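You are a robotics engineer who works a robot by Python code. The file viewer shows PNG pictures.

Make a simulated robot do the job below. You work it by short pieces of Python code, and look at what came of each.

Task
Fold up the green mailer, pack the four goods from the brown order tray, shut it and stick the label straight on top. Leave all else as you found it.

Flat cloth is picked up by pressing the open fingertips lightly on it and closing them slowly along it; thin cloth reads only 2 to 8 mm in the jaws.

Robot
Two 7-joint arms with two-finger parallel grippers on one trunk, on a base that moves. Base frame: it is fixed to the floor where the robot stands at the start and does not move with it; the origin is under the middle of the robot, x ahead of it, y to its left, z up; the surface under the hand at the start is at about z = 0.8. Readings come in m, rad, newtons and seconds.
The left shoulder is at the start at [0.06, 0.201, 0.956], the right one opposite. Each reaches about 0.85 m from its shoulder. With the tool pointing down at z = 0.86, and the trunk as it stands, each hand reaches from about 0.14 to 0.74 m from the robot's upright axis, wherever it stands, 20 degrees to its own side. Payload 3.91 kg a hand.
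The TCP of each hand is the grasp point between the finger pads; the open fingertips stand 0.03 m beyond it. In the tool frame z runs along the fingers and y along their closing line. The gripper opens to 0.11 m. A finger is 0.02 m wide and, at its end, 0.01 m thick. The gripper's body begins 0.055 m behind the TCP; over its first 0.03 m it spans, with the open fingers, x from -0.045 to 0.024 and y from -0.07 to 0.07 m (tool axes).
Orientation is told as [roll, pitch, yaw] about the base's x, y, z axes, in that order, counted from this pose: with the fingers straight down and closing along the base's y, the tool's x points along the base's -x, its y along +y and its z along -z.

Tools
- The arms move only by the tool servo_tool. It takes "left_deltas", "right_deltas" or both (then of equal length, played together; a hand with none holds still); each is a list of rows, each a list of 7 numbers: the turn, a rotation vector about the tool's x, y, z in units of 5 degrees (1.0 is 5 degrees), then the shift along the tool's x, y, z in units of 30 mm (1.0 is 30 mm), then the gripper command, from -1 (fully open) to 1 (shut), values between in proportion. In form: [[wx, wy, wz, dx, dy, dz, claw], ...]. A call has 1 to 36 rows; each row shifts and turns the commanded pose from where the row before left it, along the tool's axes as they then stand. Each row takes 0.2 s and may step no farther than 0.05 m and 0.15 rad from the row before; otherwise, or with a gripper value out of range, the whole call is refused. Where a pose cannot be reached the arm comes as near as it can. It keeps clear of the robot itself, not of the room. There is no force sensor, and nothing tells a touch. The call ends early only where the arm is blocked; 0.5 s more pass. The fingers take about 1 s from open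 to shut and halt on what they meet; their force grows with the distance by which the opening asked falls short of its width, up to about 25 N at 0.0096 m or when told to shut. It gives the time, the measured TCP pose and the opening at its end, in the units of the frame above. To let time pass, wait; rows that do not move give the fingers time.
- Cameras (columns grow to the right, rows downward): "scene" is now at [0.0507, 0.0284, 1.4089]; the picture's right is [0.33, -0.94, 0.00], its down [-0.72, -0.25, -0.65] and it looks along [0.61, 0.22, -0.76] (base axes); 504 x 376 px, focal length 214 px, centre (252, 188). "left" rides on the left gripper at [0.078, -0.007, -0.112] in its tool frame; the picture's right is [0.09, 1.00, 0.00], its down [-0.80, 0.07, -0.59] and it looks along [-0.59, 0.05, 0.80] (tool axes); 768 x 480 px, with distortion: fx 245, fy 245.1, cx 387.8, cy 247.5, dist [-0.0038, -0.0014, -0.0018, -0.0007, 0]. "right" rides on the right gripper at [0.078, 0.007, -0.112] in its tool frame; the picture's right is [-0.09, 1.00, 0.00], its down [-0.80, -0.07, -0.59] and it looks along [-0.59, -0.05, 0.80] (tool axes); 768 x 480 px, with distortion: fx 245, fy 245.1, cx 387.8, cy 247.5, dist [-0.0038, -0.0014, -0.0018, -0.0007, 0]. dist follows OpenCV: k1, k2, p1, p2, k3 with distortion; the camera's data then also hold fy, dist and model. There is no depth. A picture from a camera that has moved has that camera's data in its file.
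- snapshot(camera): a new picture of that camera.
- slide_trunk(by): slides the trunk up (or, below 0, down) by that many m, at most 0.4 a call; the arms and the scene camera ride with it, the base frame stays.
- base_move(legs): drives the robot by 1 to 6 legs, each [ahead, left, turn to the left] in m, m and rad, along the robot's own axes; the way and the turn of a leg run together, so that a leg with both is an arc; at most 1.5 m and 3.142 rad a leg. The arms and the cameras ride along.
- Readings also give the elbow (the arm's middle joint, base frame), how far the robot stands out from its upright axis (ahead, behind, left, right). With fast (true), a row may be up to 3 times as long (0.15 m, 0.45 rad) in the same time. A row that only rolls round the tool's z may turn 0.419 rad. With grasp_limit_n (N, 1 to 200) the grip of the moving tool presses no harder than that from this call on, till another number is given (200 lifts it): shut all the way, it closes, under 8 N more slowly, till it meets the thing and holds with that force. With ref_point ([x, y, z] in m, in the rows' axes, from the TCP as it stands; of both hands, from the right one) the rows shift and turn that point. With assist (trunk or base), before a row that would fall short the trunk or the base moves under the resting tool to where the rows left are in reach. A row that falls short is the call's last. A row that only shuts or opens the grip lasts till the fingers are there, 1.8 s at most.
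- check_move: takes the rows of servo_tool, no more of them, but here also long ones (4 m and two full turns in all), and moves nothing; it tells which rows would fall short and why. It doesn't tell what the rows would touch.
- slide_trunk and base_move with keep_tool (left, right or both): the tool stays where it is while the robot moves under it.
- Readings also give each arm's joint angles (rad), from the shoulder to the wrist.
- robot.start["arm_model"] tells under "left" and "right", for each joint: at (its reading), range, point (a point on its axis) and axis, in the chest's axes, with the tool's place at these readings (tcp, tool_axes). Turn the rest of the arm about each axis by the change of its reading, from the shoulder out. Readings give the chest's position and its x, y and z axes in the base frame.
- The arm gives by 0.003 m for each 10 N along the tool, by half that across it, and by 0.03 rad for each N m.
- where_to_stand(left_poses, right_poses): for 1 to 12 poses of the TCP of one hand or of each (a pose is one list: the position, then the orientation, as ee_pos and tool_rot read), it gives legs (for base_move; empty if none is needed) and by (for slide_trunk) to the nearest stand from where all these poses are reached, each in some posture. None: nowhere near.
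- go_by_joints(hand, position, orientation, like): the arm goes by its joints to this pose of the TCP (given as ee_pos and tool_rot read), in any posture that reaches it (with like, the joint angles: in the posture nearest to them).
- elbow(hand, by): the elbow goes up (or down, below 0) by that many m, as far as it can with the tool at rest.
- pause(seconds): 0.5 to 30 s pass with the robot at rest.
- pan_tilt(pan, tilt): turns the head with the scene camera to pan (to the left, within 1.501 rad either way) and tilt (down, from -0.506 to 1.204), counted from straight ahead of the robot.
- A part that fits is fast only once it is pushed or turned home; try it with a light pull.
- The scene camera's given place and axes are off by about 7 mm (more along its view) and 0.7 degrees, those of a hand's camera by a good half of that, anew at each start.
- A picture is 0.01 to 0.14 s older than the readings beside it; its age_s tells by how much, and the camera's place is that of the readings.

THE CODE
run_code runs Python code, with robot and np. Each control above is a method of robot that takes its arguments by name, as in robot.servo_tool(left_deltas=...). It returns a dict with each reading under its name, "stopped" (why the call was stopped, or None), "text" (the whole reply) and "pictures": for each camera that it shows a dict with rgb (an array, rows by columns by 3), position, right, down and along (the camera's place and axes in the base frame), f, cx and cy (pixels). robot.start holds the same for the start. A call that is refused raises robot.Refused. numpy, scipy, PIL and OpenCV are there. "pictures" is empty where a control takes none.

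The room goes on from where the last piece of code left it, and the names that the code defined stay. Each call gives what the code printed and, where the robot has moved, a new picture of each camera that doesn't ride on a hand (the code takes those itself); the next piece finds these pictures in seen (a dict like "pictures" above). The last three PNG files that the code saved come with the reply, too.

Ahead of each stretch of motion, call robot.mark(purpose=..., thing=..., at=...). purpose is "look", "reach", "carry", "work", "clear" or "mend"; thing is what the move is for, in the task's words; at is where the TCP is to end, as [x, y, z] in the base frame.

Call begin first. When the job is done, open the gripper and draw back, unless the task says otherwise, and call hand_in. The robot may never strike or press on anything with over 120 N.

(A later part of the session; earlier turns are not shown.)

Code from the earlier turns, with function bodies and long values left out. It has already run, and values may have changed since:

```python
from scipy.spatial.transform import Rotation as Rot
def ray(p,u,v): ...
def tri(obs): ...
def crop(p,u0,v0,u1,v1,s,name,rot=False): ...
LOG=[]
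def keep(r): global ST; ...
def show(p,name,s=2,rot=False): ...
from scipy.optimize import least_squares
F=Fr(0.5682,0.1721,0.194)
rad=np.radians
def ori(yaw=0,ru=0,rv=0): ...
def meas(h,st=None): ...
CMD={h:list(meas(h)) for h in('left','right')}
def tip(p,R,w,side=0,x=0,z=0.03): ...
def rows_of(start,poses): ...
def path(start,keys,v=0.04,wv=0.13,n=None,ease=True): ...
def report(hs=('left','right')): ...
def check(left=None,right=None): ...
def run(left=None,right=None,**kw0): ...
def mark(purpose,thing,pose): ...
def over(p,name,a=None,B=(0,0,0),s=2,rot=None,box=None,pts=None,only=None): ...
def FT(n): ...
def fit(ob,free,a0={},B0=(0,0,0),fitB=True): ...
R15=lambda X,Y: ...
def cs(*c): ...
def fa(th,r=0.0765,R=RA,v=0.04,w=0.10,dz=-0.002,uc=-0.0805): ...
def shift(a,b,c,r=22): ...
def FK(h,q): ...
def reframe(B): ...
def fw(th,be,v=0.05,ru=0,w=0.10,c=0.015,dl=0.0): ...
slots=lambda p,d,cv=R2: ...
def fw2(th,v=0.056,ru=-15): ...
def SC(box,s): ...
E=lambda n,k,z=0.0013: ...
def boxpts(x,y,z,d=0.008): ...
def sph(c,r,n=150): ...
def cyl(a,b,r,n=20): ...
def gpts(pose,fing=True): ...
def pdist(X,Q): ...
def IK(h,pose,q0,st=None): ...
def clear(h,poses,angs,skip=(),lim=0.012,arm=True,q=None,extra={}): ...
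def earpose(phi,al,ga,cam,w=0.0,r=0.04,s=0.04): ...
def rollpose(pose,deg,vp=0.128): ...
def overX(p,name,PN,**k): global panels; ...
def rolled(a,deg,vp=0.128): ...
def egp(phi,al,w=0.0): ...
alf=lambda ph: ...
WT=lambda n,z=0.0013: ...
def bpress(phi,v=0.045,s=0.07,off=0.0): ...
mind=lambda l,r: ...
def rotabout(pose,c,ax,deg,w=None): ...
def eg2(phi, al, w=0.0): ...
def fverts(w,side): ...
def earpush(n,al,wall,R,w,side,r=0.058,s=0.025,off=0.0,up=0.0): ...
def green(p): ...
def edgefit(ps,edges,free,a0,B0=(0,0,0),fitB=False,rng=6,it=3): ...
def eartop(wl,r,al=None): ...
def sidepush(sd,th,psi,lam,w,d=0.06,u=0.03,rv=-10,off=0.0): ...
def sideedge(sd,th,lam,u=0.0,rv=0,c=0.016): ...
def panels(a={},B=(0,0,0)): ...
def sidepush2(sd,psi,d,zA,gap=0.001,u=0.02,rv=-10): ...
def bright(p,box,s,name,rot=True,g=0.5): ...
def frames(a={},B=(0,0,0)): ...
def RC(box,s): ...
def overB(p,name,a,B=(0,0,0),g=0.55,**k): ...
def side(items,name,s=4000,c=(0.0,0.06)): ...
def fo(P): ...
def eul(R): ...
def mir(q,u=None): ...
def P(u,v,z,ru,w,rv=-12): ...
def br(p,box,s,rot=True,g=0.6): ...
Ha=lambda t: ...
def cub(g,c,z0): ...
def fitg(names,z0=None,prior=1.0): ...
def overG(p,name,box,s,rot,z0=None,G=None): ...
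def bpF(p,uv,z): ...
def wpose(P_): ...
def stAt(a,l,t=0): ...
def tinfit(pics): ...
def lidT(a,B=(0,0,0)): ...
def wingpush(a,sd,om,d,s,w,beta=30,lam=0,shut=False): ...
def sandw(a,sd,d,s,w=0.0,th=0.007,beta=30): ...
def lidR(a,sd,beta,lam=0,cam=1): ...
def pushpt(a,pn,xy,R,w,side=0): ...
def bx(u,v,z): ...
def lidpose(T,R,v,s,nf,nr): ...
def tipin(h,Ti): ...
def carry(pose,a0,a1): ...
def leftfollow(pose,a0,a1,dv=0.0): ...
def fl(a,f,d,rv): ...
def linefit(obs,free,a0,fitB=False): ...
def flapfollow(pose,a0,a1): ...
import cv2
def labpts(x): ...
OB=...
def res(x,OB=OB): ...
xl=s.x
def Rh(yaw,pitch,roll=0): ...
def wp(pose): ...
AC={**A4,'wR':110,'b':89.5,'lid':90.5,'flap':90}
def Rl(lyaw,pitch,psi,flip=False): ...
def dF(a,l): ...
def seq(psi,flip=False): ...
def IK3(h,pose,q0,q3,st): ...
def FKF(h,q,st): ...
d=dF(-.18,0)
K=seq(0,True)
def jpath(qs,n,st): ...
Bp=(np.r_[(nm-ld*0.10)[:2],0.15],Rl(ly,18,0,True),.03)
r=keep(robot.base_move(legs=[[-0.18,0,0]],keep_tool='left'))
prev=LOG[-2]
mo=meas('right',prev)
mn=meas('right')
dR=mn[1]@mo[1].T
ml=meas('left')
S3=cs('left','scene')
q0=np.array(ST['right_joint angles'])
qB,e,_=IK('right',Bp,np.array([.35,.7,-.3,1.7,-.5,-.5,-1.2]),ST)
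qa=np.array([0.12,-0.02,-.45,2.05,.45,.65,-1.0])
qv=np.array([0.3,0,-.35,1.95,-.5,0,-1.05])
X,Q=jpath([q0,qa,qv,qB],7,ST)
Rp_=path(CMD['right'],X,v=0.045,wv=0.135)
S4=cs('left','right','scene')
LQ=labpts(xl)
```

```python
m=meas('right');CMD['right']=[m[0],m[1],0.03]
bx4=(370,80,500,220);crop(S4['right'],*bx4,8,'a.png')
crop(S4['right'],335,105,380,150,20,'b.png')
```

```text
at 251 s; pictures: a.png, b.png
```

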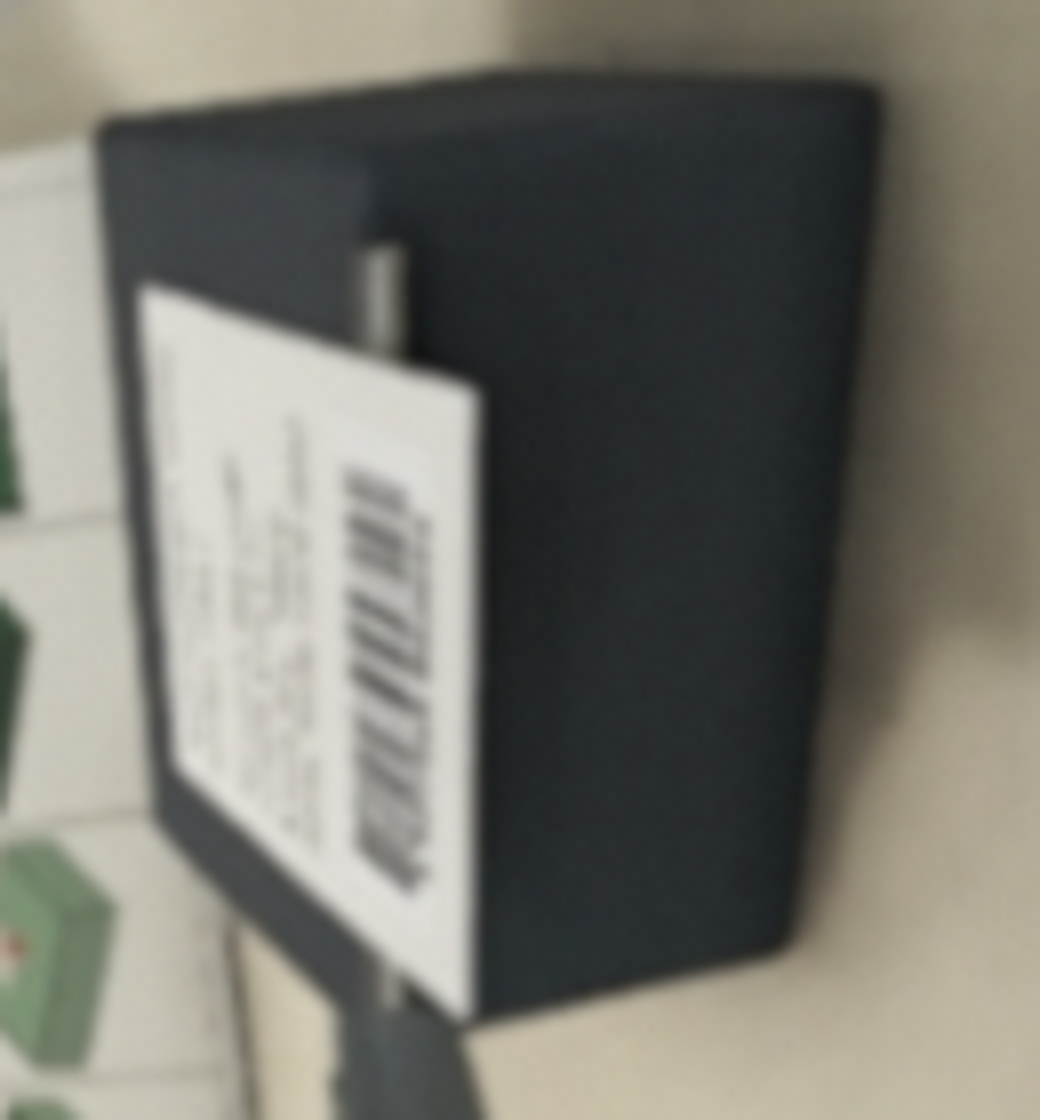

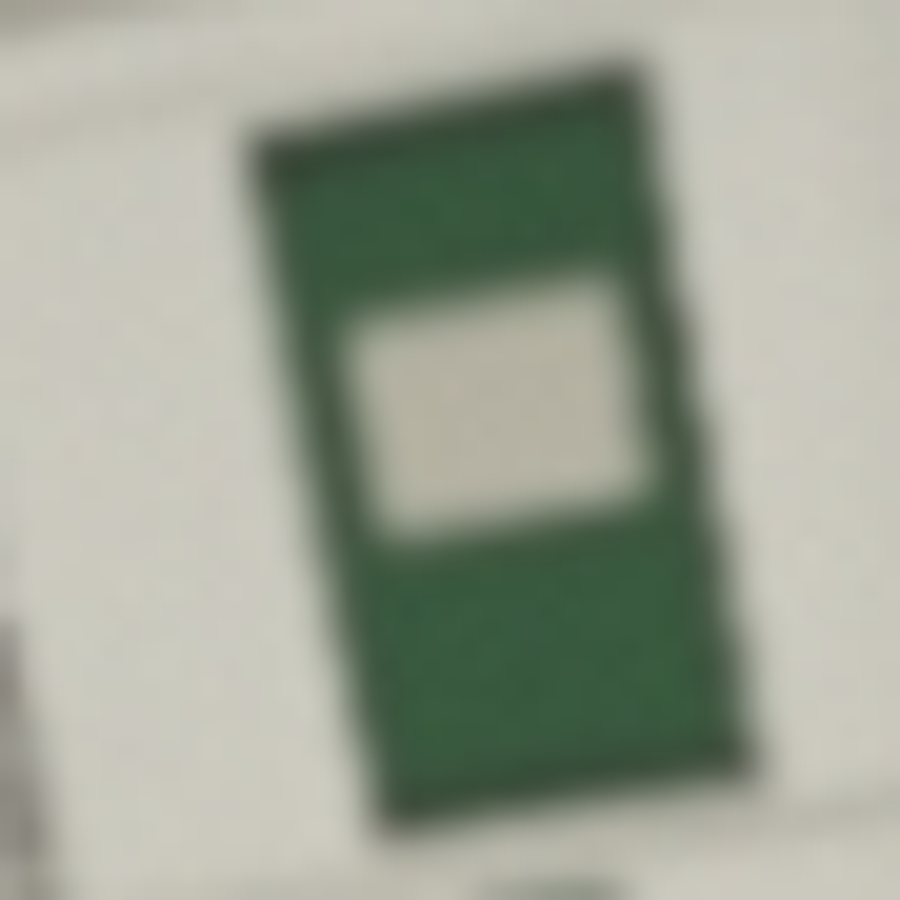

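```python
c4=SC(bx4,8);s3=SC((360,132,430,187),16)
O4=(S4['right'],c4,dict(farR=(137,281),farL=(177,767),nearR=(481,387),nearL=(470,1027),BFR=(881,88),BFL=(795,948),TBR=(97,122),TBL=(157,820)),2.5)
O3=(S3['scene'],s3,dict(farL=(408,215),farR=(752,243),nearL=(522,548),nearR=(885,578),BFL=(250,650),BFR=(762,703),TBL=(288,143),TBR=(797,193)),.7)
for name,ob in [('all',OB+[O4,O3]),('new',[O4,O3])]:
    s=least_squares(lambda x:res(x,ob),xl,loss='soft_l1');print(name,s.x.round(4),np.degrees(s.x[3]).round(2),np.abs(s.fun).mean().round(2))
    q_=labpts(s.x);print('  near mid',((q_['nearL']+q_['nearR'])/2).round(4))
    if name=='all':xl2=s.x
for z in (.072,.073,.074):
    Z={k:bpF(S4['right'],c4(*O4[2][k]),z) for k in('farL','farR','nearL','nearR')}
    print(z,{k:v[:2].round(4).tolist() for k,v in Z.items()},[round(float(np.degrees(np.arctan2(*(Z[a]-Z[b])[[1,0]]))),1) for a,b in(('farL','nearL'),('farR','nearR'),('nearL','nearR'),('farL','farR'))])
print('bar front',bpF(S4['right'],c4(400,250),.069).round(4))
```

```text
all [ 0.0712 -0.5731  0.073  -0.1206  0.1157  0.0773 -0.0228  0.0839  0.0583] -6.91 0.69
  near mid [ 0.0138 -0.5661  0.073 ]
new [ 0.0714 -0.5735  0.0741 -0.1165  0.1203  0.0769 -0.0227  0.0817  0.0582] -6.68 0.56
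  near mid [ 0.0117 -0.5665  0.0741]
0.072 {'farL': [0.1442, -0.5391], 'farR': [0.1357, -0.6183], 'nearL': [0.0214, -0.5263], 'nearR': [0.0109, -0.6044]} [-5.9, -6.4, 82.4, 83.9]
0.073 {'farL': [0.1409, -0.5399], 'farR': [0.1325, -0.6183], 'nearL': [0.0192, -0.5272], 'nearR': [0.0088, -0.6046]} [-5.9, -6.4, 82.4, 83.9]
0.074 {'farL': [0.1376, -0.5407], 'farR': [0.1292, -0.6184], 'nearL': [0.017, -0.5281], 'nearR': [0.0068, -0.6047]} [-5.9, -6.4, 82.4, 83.9]
bar front [ 0.0378 -0.6185  0.069 ]
at 251 s; pictures: none, as the robot has not moved
```

```python
ly=-6.6;ld=np.array([np.cos(rad(ly)),np.sin(rad(ly)),0]);nm=np.array([0.013,-0.566,0.0735])
Rg=Rl(ly,6,0,True)
g=tip(nm+ld*0.020+[0,0,-0.0007],Rg,0.018);pre=(g[0]-ld*0.04+[0,0,0.002],Rg,0.026)
mid=(pre[0]-ld*0.025+[0,0,0.022],Rl(ly,10,0,True),0.03)
X=path(CMD['right'],[mid,pre,g],v=0.018)
print(len(X),[round(float(np.vstack(list(gpts(p).values()))[:,2].min()),4) for p in X])
for p in X:print(p[0].round(4))
check(None,X)
mark('reach','label',g)
run(None,X)
S5=cs('right','scene')
LQ=labpts(xl2)
over(S5['right'],'a.png',None,s=4,rot=False,box=(270,60,510,330),pts=list(LQ.values()))
```

```text
10 [0.0899, 0.0769, 0.0628, 0.0483, 0.0337, 0.0193, 0.0136, 0.0127, 0.0122, 0.0121]
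[-0.0872 -0.5544  0.1413]
[-0.082  -0.555   0.1303]
[-0.075  -0.5558  0.1185]
[-0.0665 -0.5568  0.1064]
[-0.0567 -0.5579  0.0941]
[-0.045  -0.5593  0.0818]
[-0.0324 -0.5607  0.0775]
[-0.0196 -0.5622  0.0765]
[-0.0074 -0.5636  0.0761]
[ 0.0032 -0.5649  0.0759]
10 rows every row is in reach
t 253.8
left tcp [0.0457 0.0228 0.1856] err mm [-0.2 -0.5  0.3] rot err [0. 0. 0.] w 0.0000/0.0000 q [-0.401, 0.897, -0.178, 0.803, -0.094, 1.257, -1.319]
right tcp [ 0.003  -0.5651  0.0758] err mm [-0.2 -0.2 -0.1] rot err [-0.13 -0.15 -0.27] w 0.0177/0.0180 q [0.372, 0.757, -0.564, 1.634, -0.679, -1.063, -1.117]
right cam tcp err [-0.8  0.2 -0.9]
at 254 s; pictures: scene, a.png
```

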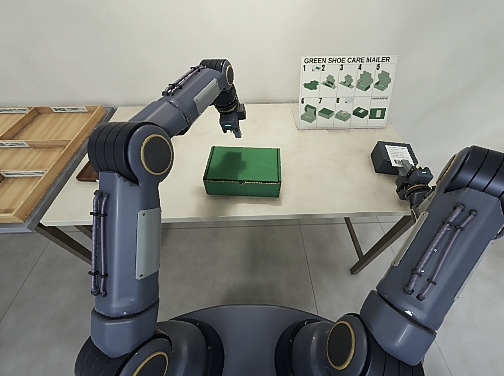

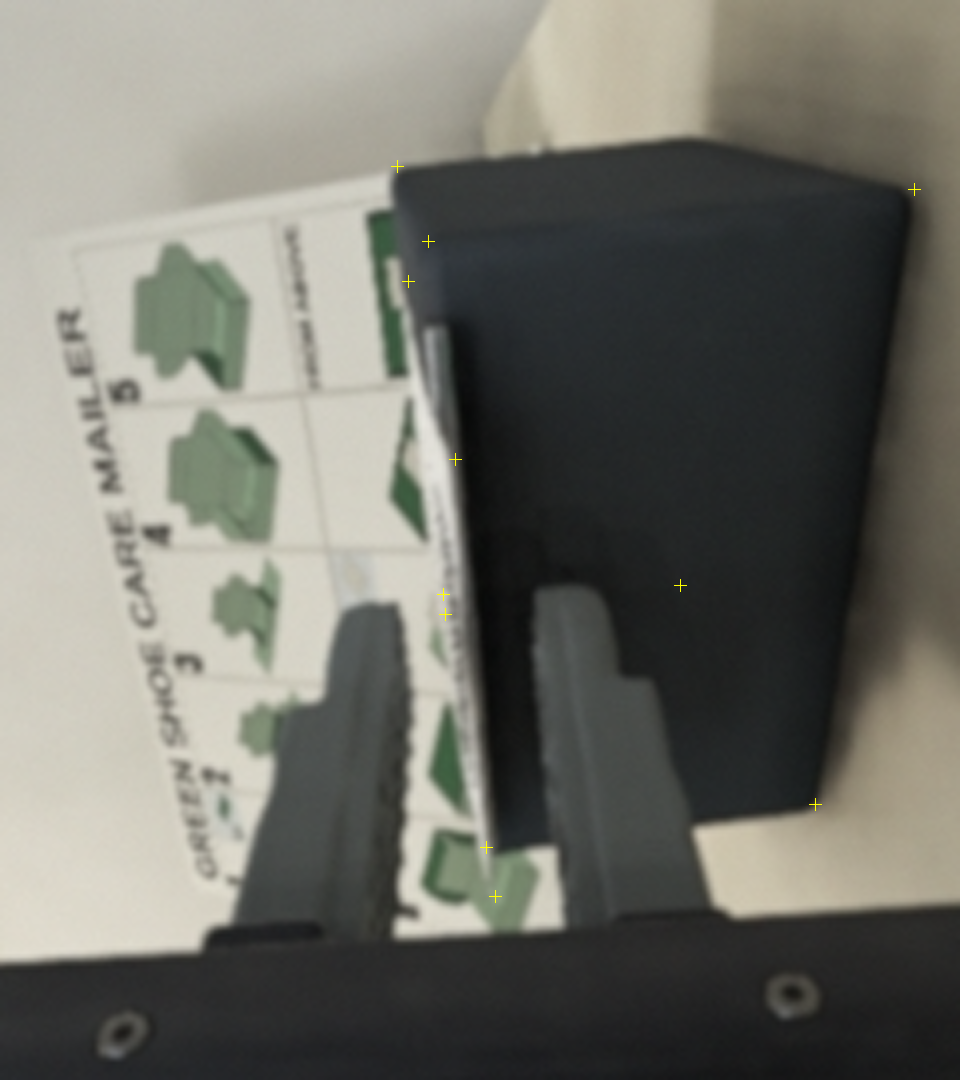

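```python
gc=(g[0],Rg,0.0)
mark('reach','label',gc)
run(None,[gc])
S6=cs('right','scene')
over(S6['right'],'a.png',None,s=4,rot=False,box=(270,60,510,330),pts=list(LQ.values()))
```

```text
t 254.8
left tcp [0.0455 0.0231 0.1856] err mm [-0.3 -0.3  0.3] rot err [0. 0. 0.] w 0.0000/0.0000 q [-0.401, 0.899, -0.178, 0.801, -0.094, 1.257, -1.319]
right tcp [ 0.0019 -0.5639  0.0806] err mm [-1.3  1.   4.7] rot err [-0.16 -0.9  -0.33] w 0.0002/0.0000 q [0.372, 0.756, -0.562, 1.632, -0.674, -1.072, -1.119]
right cam tcp err [-1.1  0.3  1.5]
at 255 s; pictures: scene, a.png
```

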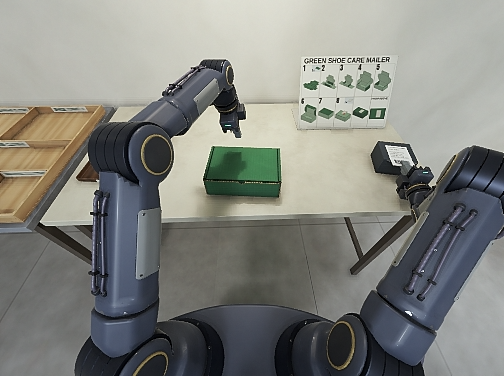

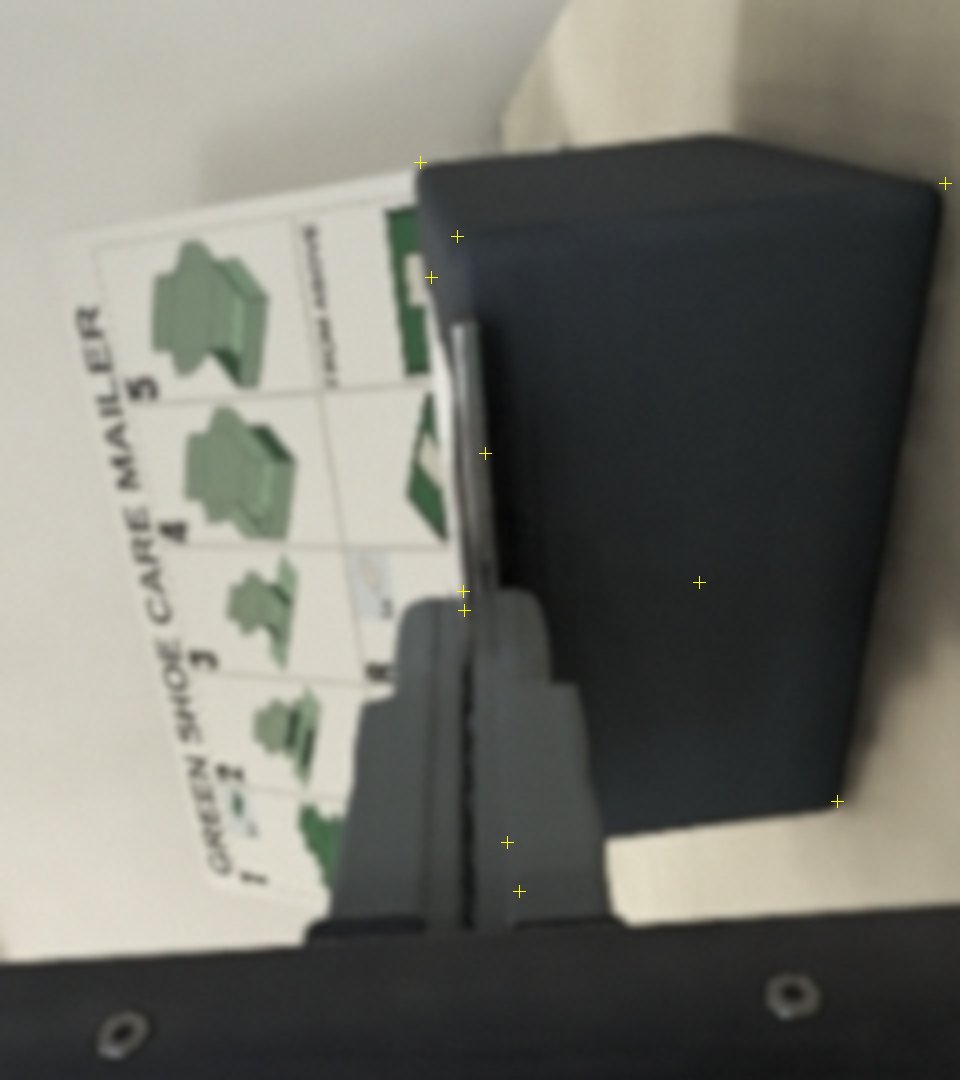

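```python
u1=(g[0]+[0,0,0.014]-ld*0.002,Rg,0.0);u2=(g[0]+[0,0,0.055]-ld*0.02+[0,0.005,0],Rg,0.0)
X=path(CMD['right'],[u1,u2],v=0.010)
mark('carry','label',u2)
run(None,X)
S7=cs('right','scene')
over(S7['right'],'a.png',None,s=3.5,rot=False,box=(300,60,580,330),pts=list(LQ.values()))
crop(S7['scene'],360,122,450,202,12,'b.png')
```

```text
t 256.9
left tcp [0.0457 0.0228 0.1856] err mm [-0.2 -0.5  0.3] rot err [0. 0. 0.] w 0.0000/0.0000 q [-0.401, 0.897, -0.178, 0.801, -0.094, 1.258, -1.319]
right tcp [-0.0164 -0.5582  0.1324] err mm [ 0.2 -0.6  1.5] rot err [0.01 0.12 0.19] w 0.0001/0.0000 q [0.312, 0.585, -0.59, 1.724, -0.768, -0.99, -1.075]
right cam tcp err [ 0.5 -1.1  0.5]
at 257 s; pictures: scene, a.png, b.png
```

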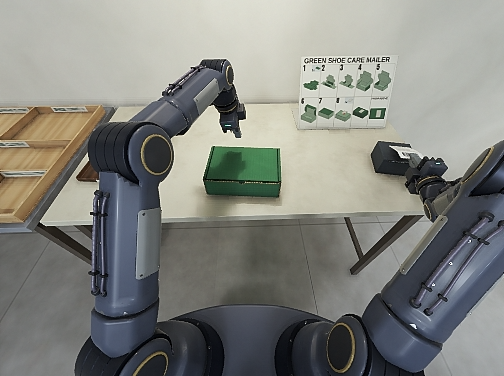

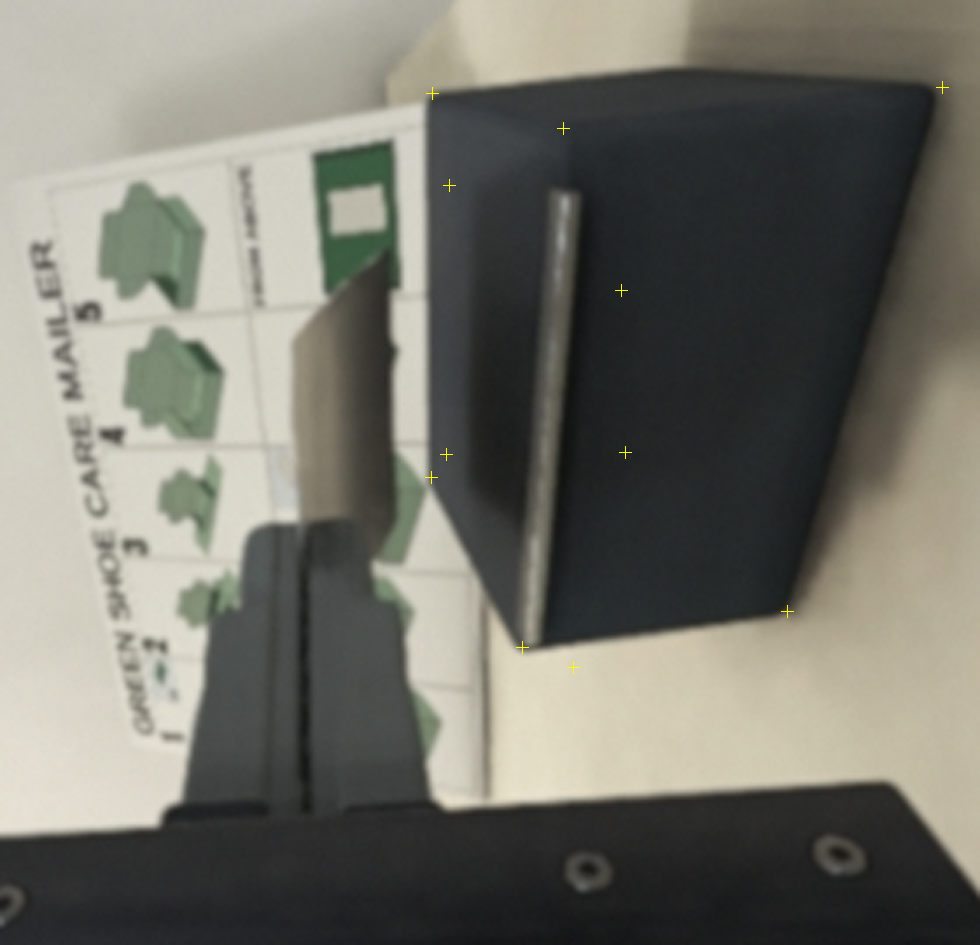

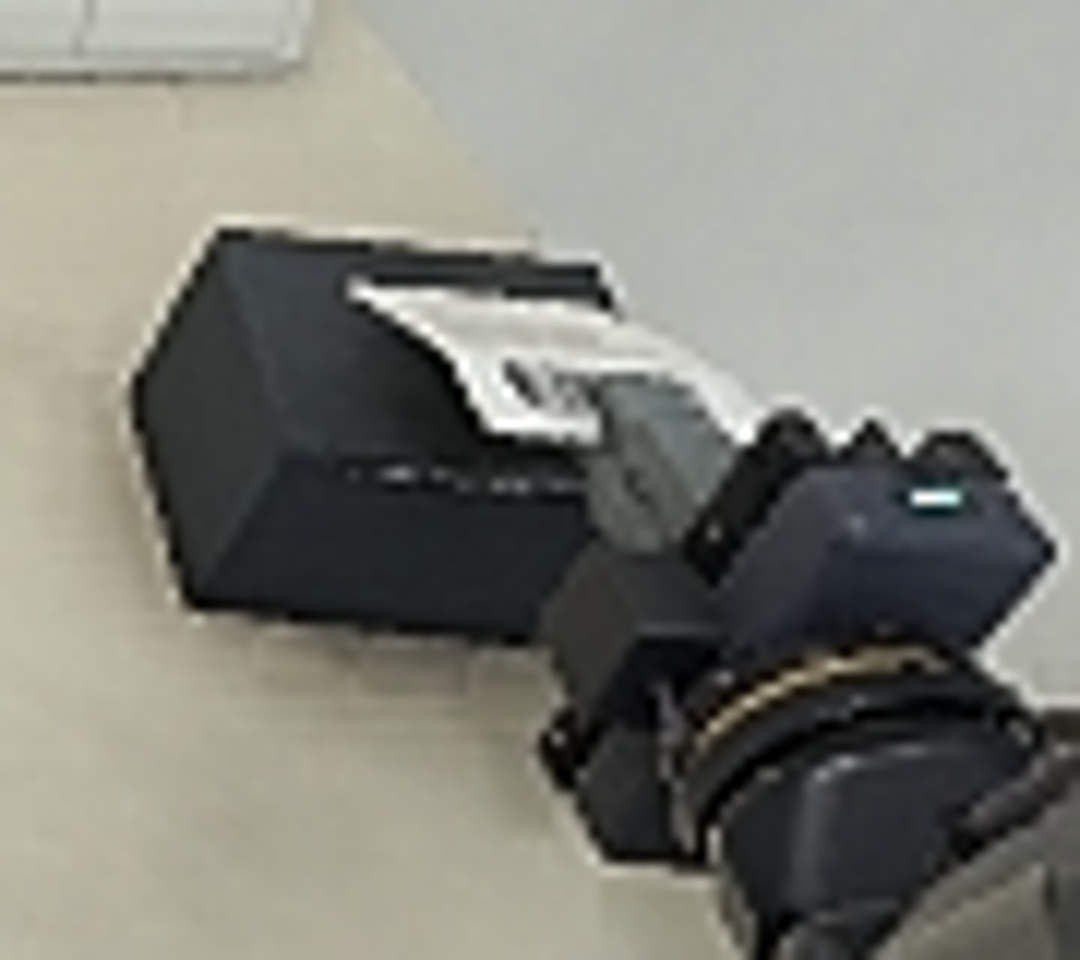

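```python
p=S7['right'];bb=(360,110,430,230);crop(bright(p) if False else p,*bb,9,'a.png')
def toolray(p,uv,m,x):
    o=m[1].T@(F.l(p['position'])-m[0]);dd=m[1].T@F.R.T@ray(p,*uv);return o+dd*(x-o[0])/dd[0]
m=meas('right');c7=SC((300,60,580,330),3.5)
for uv in [(390,248),(340,297),(295,340),(293,380),(297,450),(303,520)]:print(uv,toolray(p,c7(*uv),m,0.0385).round(4))
print('far left',toolray(p,c7(393,530),m,-0.0385).round(4),toolray(p,c7(375,562),m,-0.0385).round(4))
s7=SC((360,122,450,202),12)
Xw,e=tri([(p,*c7(393,530)),(S7['scene'],*s7(348,285))]);print(F.l(Xw).round(4),e,(m[1].T@(F.l(Xw)-m[0])).round(4))
```

```text
(390, 248) [0.0385 0.0237 0.1091]
(340, 297) [0.0385 0.0106 0.0679]
(295, 340) [0.0385 0.002  0.0414]
(293, 380) [0.0385 0.0019 0.0205]
(297, 450) [ 0.0385  0.0028 -0.0068]
(303, 520) [ 0.0385  0.0037 -0.0263]
far left [-0.0385  0.0228  0.1143] [-0.0385  0.0164  0.0965]
[ 0.0985 -0.5326  0.098 ] [array([-0.4, -0.2]), array([-0.1,  0.1])] [-0.0383  0.0223  0.1144]
at 257 s; pictures: a.png
```

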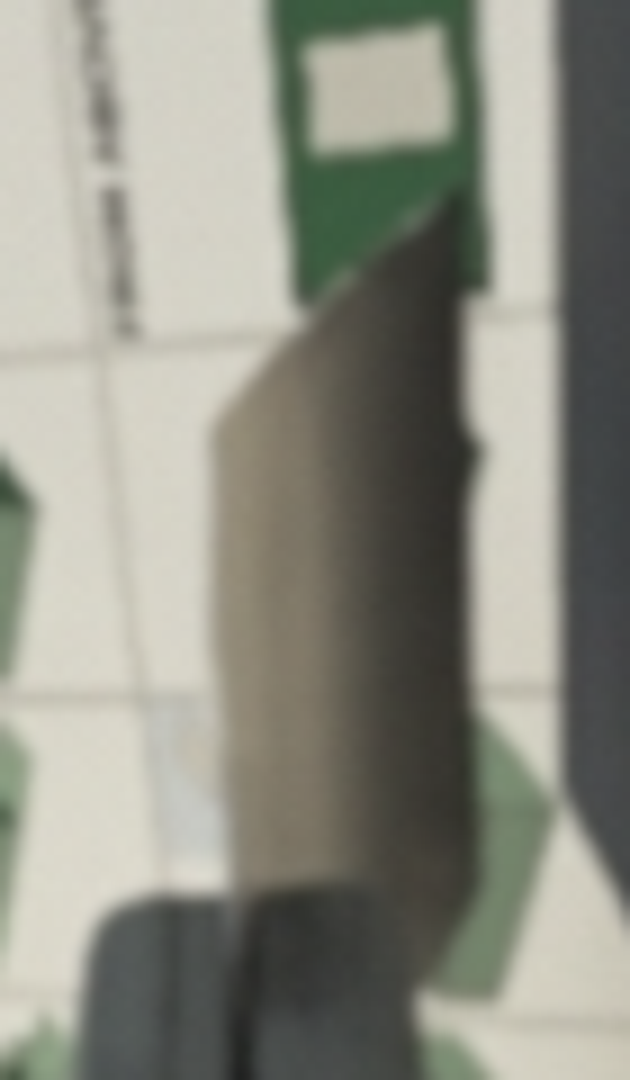

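```python
Rp=Rl(0,4,0,True)
ab=(np.array([-0.054,-0.019,0.136]),Rp,0.0)
X=path(CMD['right'],[(np.array([-0.06,-0.42,0.152]),Rl(-4.5,5,0,True),0),(np.array([-0.066,-0.14,0.150]),Rp,0),ab],v=0.04)
print(len(X));check(None,X)
clear('right',X[8:],AC,lim=0.025)
print([mind(CMD['left'],p) for p in X[8:]])
```

```text
17
17 rows every row is in reach
0 [-0.065 -0.273  0.151] q [-0.28  0.47 -0.4   2.29  0.01 -1.11 -1.75] | 
1 [-0.065 -0.234  0.151] q [-0.33  0.51 -0.32  2.29  0.15 -1.15 -1.82] | 
2 [-0.066 -0.197  0.151] q [-0.39  0.56 -0.24  2.28  0.27 -1.18 -1.88] | 
3 [-0.066 -0.16   0.15 ] q [-0.44  0.61 -0.18  2.25  0.38 -1.21 -1.94] | 
4 [-0.066 -0.127  0.15 ] q [-0.49  0.66 -0.13  2.2   0.48 -1.23 -1.98] | 
5 [-0.064 -0.095  0.147] q [-0.54  0.72 -0.08  2.14  0.57 -1.25 -2.02] | 
6 [-0.061 -0.067  0.143] q [-0.57  0.78 -0.05  2.08  0.63 -1.27 -2.06] | 
7 [-0.057 -0.041  0.139] q [-0.6   0.83 -0.03  2.02  0.68 -1.28 -2.09] | rail/f 25
8 [-0.054 -0.019  0.136] q [-0.63  0.88 -0.01  1.96  0.72 -1.28 -2.12] | rail/f 21
[0.245, 0.214, 0.182, 0.152, 0.127, 0.107, 0.091, 0.078, 0.07]
at 257 s; pictures: scene
```

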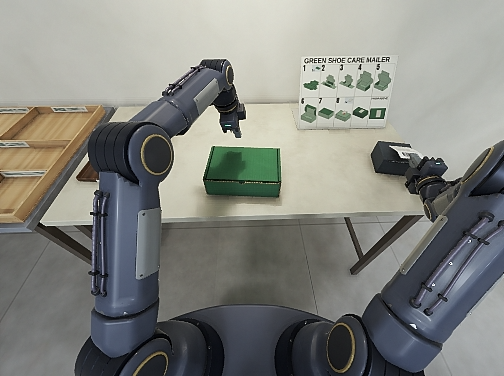

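```python
mark('carry','label',ab)
run(None,X)
S8=cs('left','right','scene')
m=meas('right')
pts=[m[0]+m[1]@np.array(v) for v in [(.0385,.0228,.112),(-.0385,.0228,.112),(.0385,0,.01),(-.0385,0,.01)]]
over(S8['left'],'a.png',AC,s=3,box=(130,0,520,300),only=['lid','f'],pts=pts)
over(S8['right'],'b.png',AC,s=3,rot=False,box=(300,0,660,330),only=['lid','f'],pts=pts)
over(S8['scene'],'c.png',AC,s=10,box=(190,125,300,215),only=['lid'],pts=pts)
```

```text
t 261.3
left tcp [0.0448 0.0244 0.1851] err mm [-1.   1.1 -0.2] rot err [-0.11  0.    0.  ] w 0.0000/0.0000 q [-0.401, 0.897, -0.178, 0.803, -0.094, 1.258, -1.319]
right tcp [-0.0546 -0.0165  0.1381] err mm [-0.6  2.5  2.1] rot err [-0.    0.23  0.  ] w 0.0001/0.0000 q [-0.766, 0.874, -0.169, 1.963, 0.766, -1.203, -2.04]
left cam tcp err [ 0.2  2.1 -1. ]
right cam tcp err [-0.4  1.2  1.9]
at 261 s; pictures: scene, a.png, b.png, c.png
```

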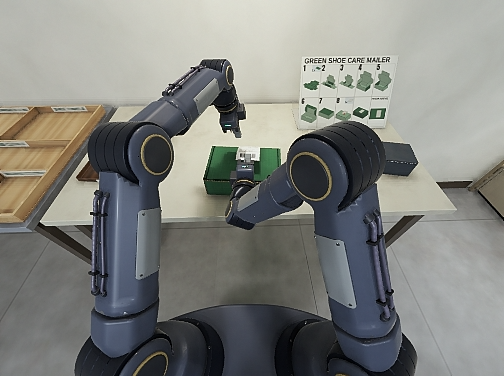

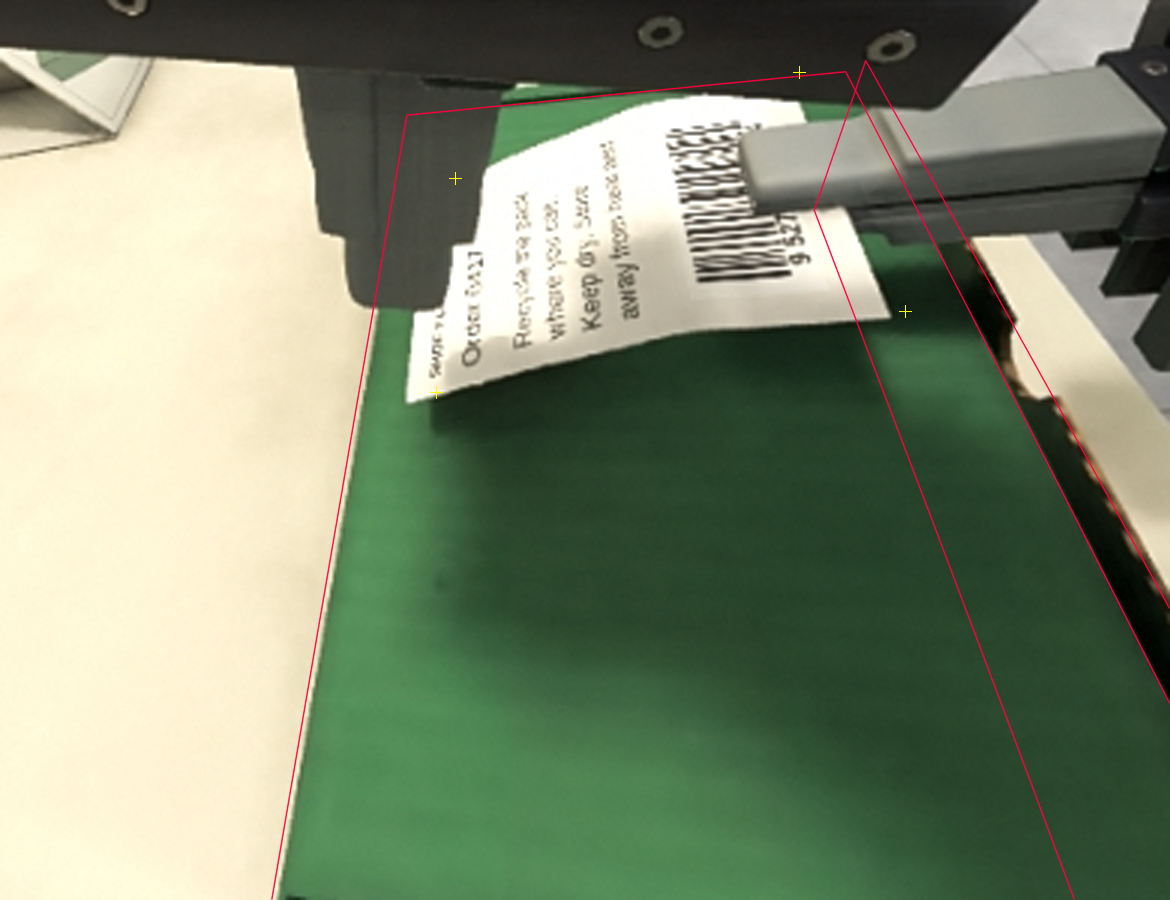

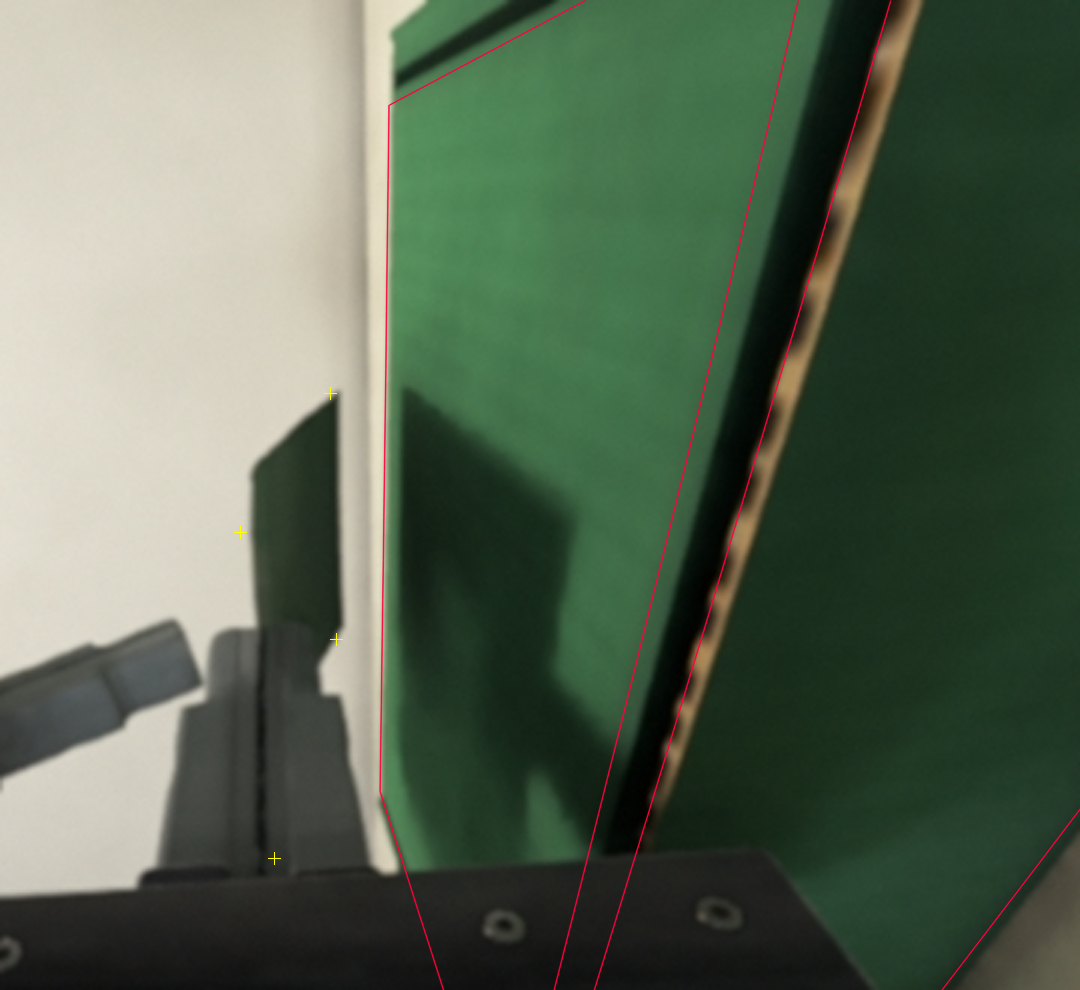

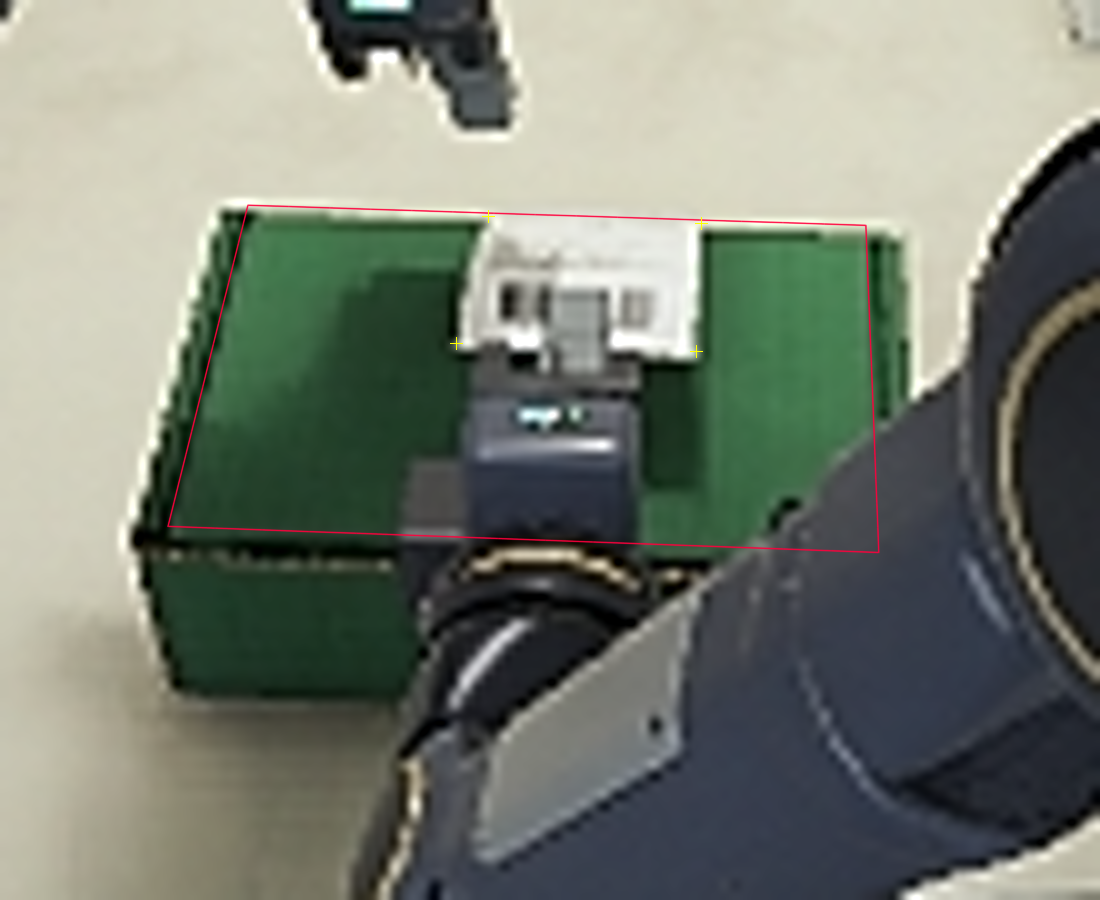

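```python
pl_=S8['left'];pr_=S8['right'];cl=RC((130,0,520,300),3);cr=SC((300,0,660,330),3)
Xw,e=tri([(pl_,*cl(407,403)),(pr_,*cr(343,624))]);fl=F.l(Xw);print('far left',fl.round(4),e)
def edge(p,a,b,rng=4,n=15,ch=0):
    "subpixel points of the strongest step across the segment a-b"
    im=p['rgb'][...,ch].astype(np.float32);a=np.array(a,float);b=np.array(b,float);t=(b-a)/np.linalg.norm(b-a);nn=np.array([-t[1],t[0]]);out=[]
    for s_ in np.linspace(0,1,n):
        c=a+(b-a)*s_;ss=np.arange(-rng,rng+.01,.25);P_=(c+ss[:,None]*nn).astype(np.float32)
        v=cv2.remap(im,P_[:,:1],P_[:,1:],cv2.INTER_LINEAR)[:,0];dv=np.abs(v[:-4]-v[4:]);w_=np.clip(dv-dv.max()*.6,0,None);out.append(c+nn*(w_@ss[2:-2]/w_.sum()))
    return np.array(out)
def line(p,E,z,along='v'):
    Z=np.array([bpF(p,uv,z) for uv in E])
    if along=='v':k=np.polyfit(Z[:,1],Z[:,0],1);return round(float(-np.degrees(np.arctan(k[0]))),2),round(float(np.polyval(k,-.019)),4)
    k=np.polyfit(Z[:,0],Z[:,1],1);return round(float(np.degrees(np.arctan(k[0]))),2),round(float(k[1]),4)
print('lid back',line(pl_,edge(pl_,cl(376,325),cl(285,885)),.0865))
print('label far',line(pl_,edge(pl_,cl(408,393),cl(414,322),2),fl[2]))
zn=m[0][2]-0.001
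print('label near',line(pl_,np.r_[edge(pl_,cl(886,307),cl(851,218),3),edge(pl_,cl(801,106),cl(804,115),2,3)],zn))
print('label near-left',bpF(pl_,cl(890,317),zn).round(4),'bend',bpF(pl_,cl(700,331),zn-0.004).round(4))
print('right finger tip corners',bpF(pl_,cl(757,208),m[0][2]+0.008).round(4), 'model',(m[0]+m[1]@[-.01,-.01,.03]).round(4))
s=SC((190,125,300,215),10)
print('scene near edge',bpF(S8['scene'],s(458,352),zn).round(4),bpF(S8['scene'],s(699,360),zn).round(4))
print('scene box',[bpF(S8['scene'],s(*uv),.0865).round(4) for uv in[(222,212),(903,236)]])
show(pl_,'a.png',1.6,True)
```

```text
far left [0.0644 0.022  0.103 ] [array([0.5, 0.9]), array([0.5, 0.6])]
lid back (-0.25, 0.082)
label far (1.14, 0.0652)
label near (0.36, -0.0418)
label near-left [-0.0418  0.0229  0.1371] bend [-0.007   0.0225  0.1331]
right finger tip corners [-0.0217  0.0004  0.1461] model [-0.024  -0.0065  0.1459]
scene near edge [-0.0484  0.0213  0.1371] [-0.0483 -0.0558  0.1371]
scene box [array([0.0783, 0.1258, 0.0865]), array([ 0.0774, -0.1305,  0.0865])]
at 261 s; pictures: a.png
```

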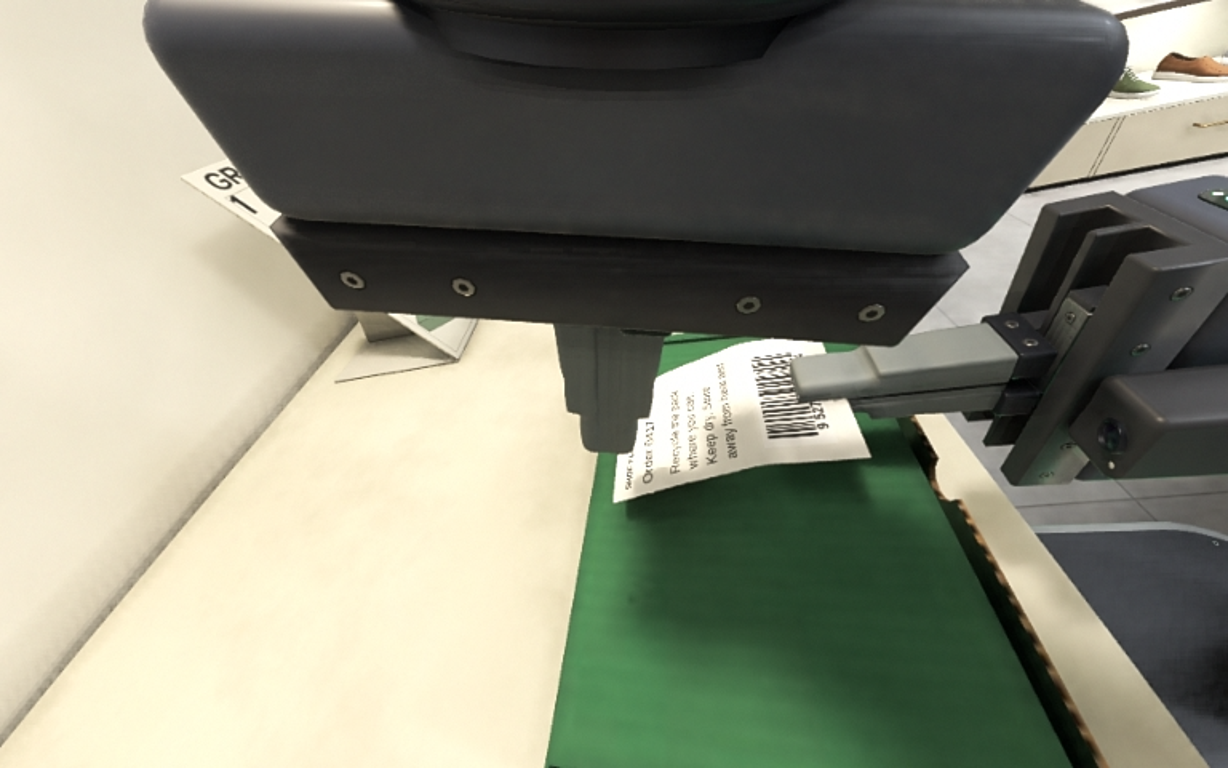

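```python
E=np.r_[edge(pl_,cl(415,401),cl(680,335),4,14),edge(pl_,cl(700,331),cl(880,318),4,10)]
o=F.l(pl_['position']);PZ=[]
for uv in E:
    dd=F.R.T@ray(pl_,*uv);PZ.append(o+dd*(0.0225-o[1])/dd[1])
PZ=np.array(PZ);print(np.c_[PZ[:,0]*1000,PZ[:,2]*1000].round(1).tolist())
print(np.degrees(np.arctan2(PZ[2:,2]-PZ[:-2,2],PZ[:-2,0]-PZ[2:,0])).round(0))
for ru,rv in [(0,0),(-10,0),(-15,0),(-10,-4),(0,-8),(0,-15)]:
    for u in (0.042,0.0,-0.048):
        P_=tip([u,-0.021,0.0865],ori(-90,ru,rv),0);q,e,_=IK('left',P_,np.array(ST['left_joint angles']));print(ru,rv,u,q.round(2),round(e,1))
crop(pl_,200,140,400,290,6,'a.png',True)
```

```text
[[61.7, 103.1], [55.7, 106.1], [49.9, 109.1], [44.4, 111.7], [39.0, 114.4], [33.7, 116.8], [28.7, 119.0], [23.8, 121.1], [19.0, 122.9], [14.3, 124.8], [9.8, 126.8], [5.4, 128.4], [1.2, 130.4], [-2.9, 132.2], [-7.0, 133.3], [-10.9, 133.5], [-14.8, 133.8], [-18.6, 133.9], [-22.4, 134.1], [-26.1, 134.7], [-29.8, 134.7], [-33.3, 135.4], [-36.9, 135.5], [-40.3, 136.0]]
[27. 26. 26. 25. 24. 23. 22. 21. 23. 22. 23. 24. 19.  9.  4.  3.  3.  6.  4.  6.  6.  5.]
0 0 0.042 [-0.42  1.28 -0.19  0.33 -0.15  1.66 -1.26] 0.0
0 0 0.0 [-0.49  1.06 -0.19  0.77 -0.16  1.45 -1.21] 0.0
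0 0 -0.048 [-0.55  0.9  -0.2   1.07 -0.17  1.32 -1.15] 0.0
-10 0 0.042 [-0.36  1.18 -0.12  0.49 -0.05  1.53 -1.3 ] 0.0
-10 0 0.0 [-0.4   0.99 -0.13  0.86 -0.06  1.36 -1.27] 0.0
-10 0 -0.048 [-0.45  0.84 -0.14  1.15 -0.06  1.23 -1.23] 0.0
-15 0 0.042 [-0.32  1.14 -0.09  0.55 -0.    1.48 -1.33] 0.0
-15 0 0.0 [-0.36  0.97 -0.1   0.9  -0.    1.31 -1.31] 0.0
-15 0 -0.048 [-0.4   0.82 -0.1   1.18 -0.    1.18 -1.28] 0.0
-10 -4 0.042 [-0.38  1.1  -0.13  0.66 -0.07  1.38 -1.29] 0.0
-10 -4 0.0 [-0.42  0.94 -0.14  0.97 -0.07  1.24 -1.25] 0.0
-10 -4 -0.048 [-0.47  0.8  -0.15  1.23 -0.09  1.12 -1.21] 0.0
0 -8 0.042 [-0.48  1.1  -0.21  0.7  -0.19  1.35 -1.22] 0.0
0 -8 0.0 [-0.54  0.95 -0.22  0.99 -0.2   1.22 -1.16] 0.0
0 -8 -0.048 [-0.6   0.82 -0.22  1.24 -0.23  1.12 -1.09] 0.0
0 -15 0.042 [-0.53  1.   -0.24  0.92 -0.23  1.13 -1.17] 0.0
0 -15 0.0 [-0.58  0.88 -0.25  1.16 -0.26  1.03 -1.11] 0.0
0 -15 -0.048 [-0.65  0.76 -0.26  1.38 -0.29  0.94 -1.03] 0.0
at 261 s; pictures: a.png
```

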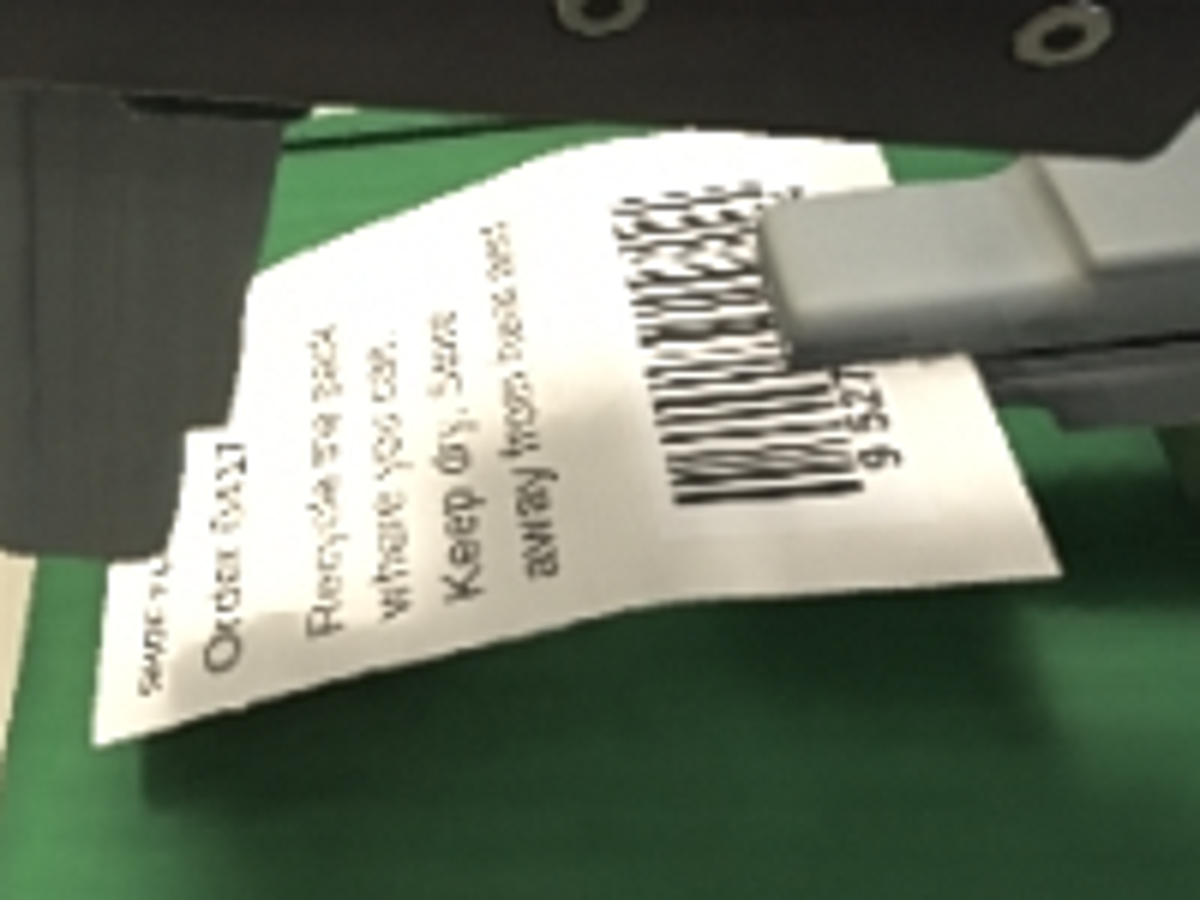

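```python
k1=(np.array([-0.0635,-0.024,0.1255]),Rl(-0.2,6,0,True),0.0)
k2=(np.array([-0.0680,-0.024,0.116]),Rl(-0.2,8,0,True),0.0)
k3=(np.array([-0.0700,-0.024,0.1072]),Rl(-0.2,10,0,True),0.0)
XR=path(CMD['right'],[k1,k2,k3],v=0.005,wv=0.03)
Ro=ori(-90,0,-7)
lA=tip([0.044,-0.021,0.108],Ro,0.0)
XL=path(CMD['left'],[lA],n=len(XR))
print(len(XR),mind(lA,k3));check(XL,XR);clear('right',[k1,k3],AC,lim=0.03,arm=False)
mark('carry','label',k3)
run(XL,XR)
S9=cs('left','right','scene')
tg=[np.array([a,b,.0865]) for a in(.054,-.06) for b in(.0175,-.0595)]
over(S9['left'],'a.png',AC,s=3,box=(100,0,520,300),only=['lid'],pts=tg)
over(S9['right'],'b.png',AC,s=5,rot=False,box=(330,60,540,300),only=[ 'x'],pts=tg)
```

```text
9 0.067
9 rows every row is in reach
0 [-0.064 -0.024  0.126]  | f+/f 27, f+/lid 22, f+/flap 24
1 [-0.07  -0.024  0.107]  | f+/f 9, f+/lid 4, f+/flap 6, f-/f 25, f-/lid 15, f-/flap 22
t 263.5
left tcp [ 0.0402 -0.0201  0.1379] err mm [-0.2  0.9  0.1] rot err [-0.17  0.12  0.21] w 0.0000/0.0000 q [-0.48, 1.119, -0.223, 0.586, -0.162, 1.459, -1.232]
right tcp [-0.0701 -0.0234  0.1085] err mm [-0.1  0.6  1.3] rot err [-0.17  0.24 -0.03] w 0.0001/0.0000 q [-0.759, 0.876, -0.15, 2.012, 0.815, -1.161, -2.032]
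left cam tcp err [ 1.3  1.5 -0.9]
right cam tcp err [-0.9  0.2  1.2]
at 264 s; pictures: scene, a.png, b.png
```

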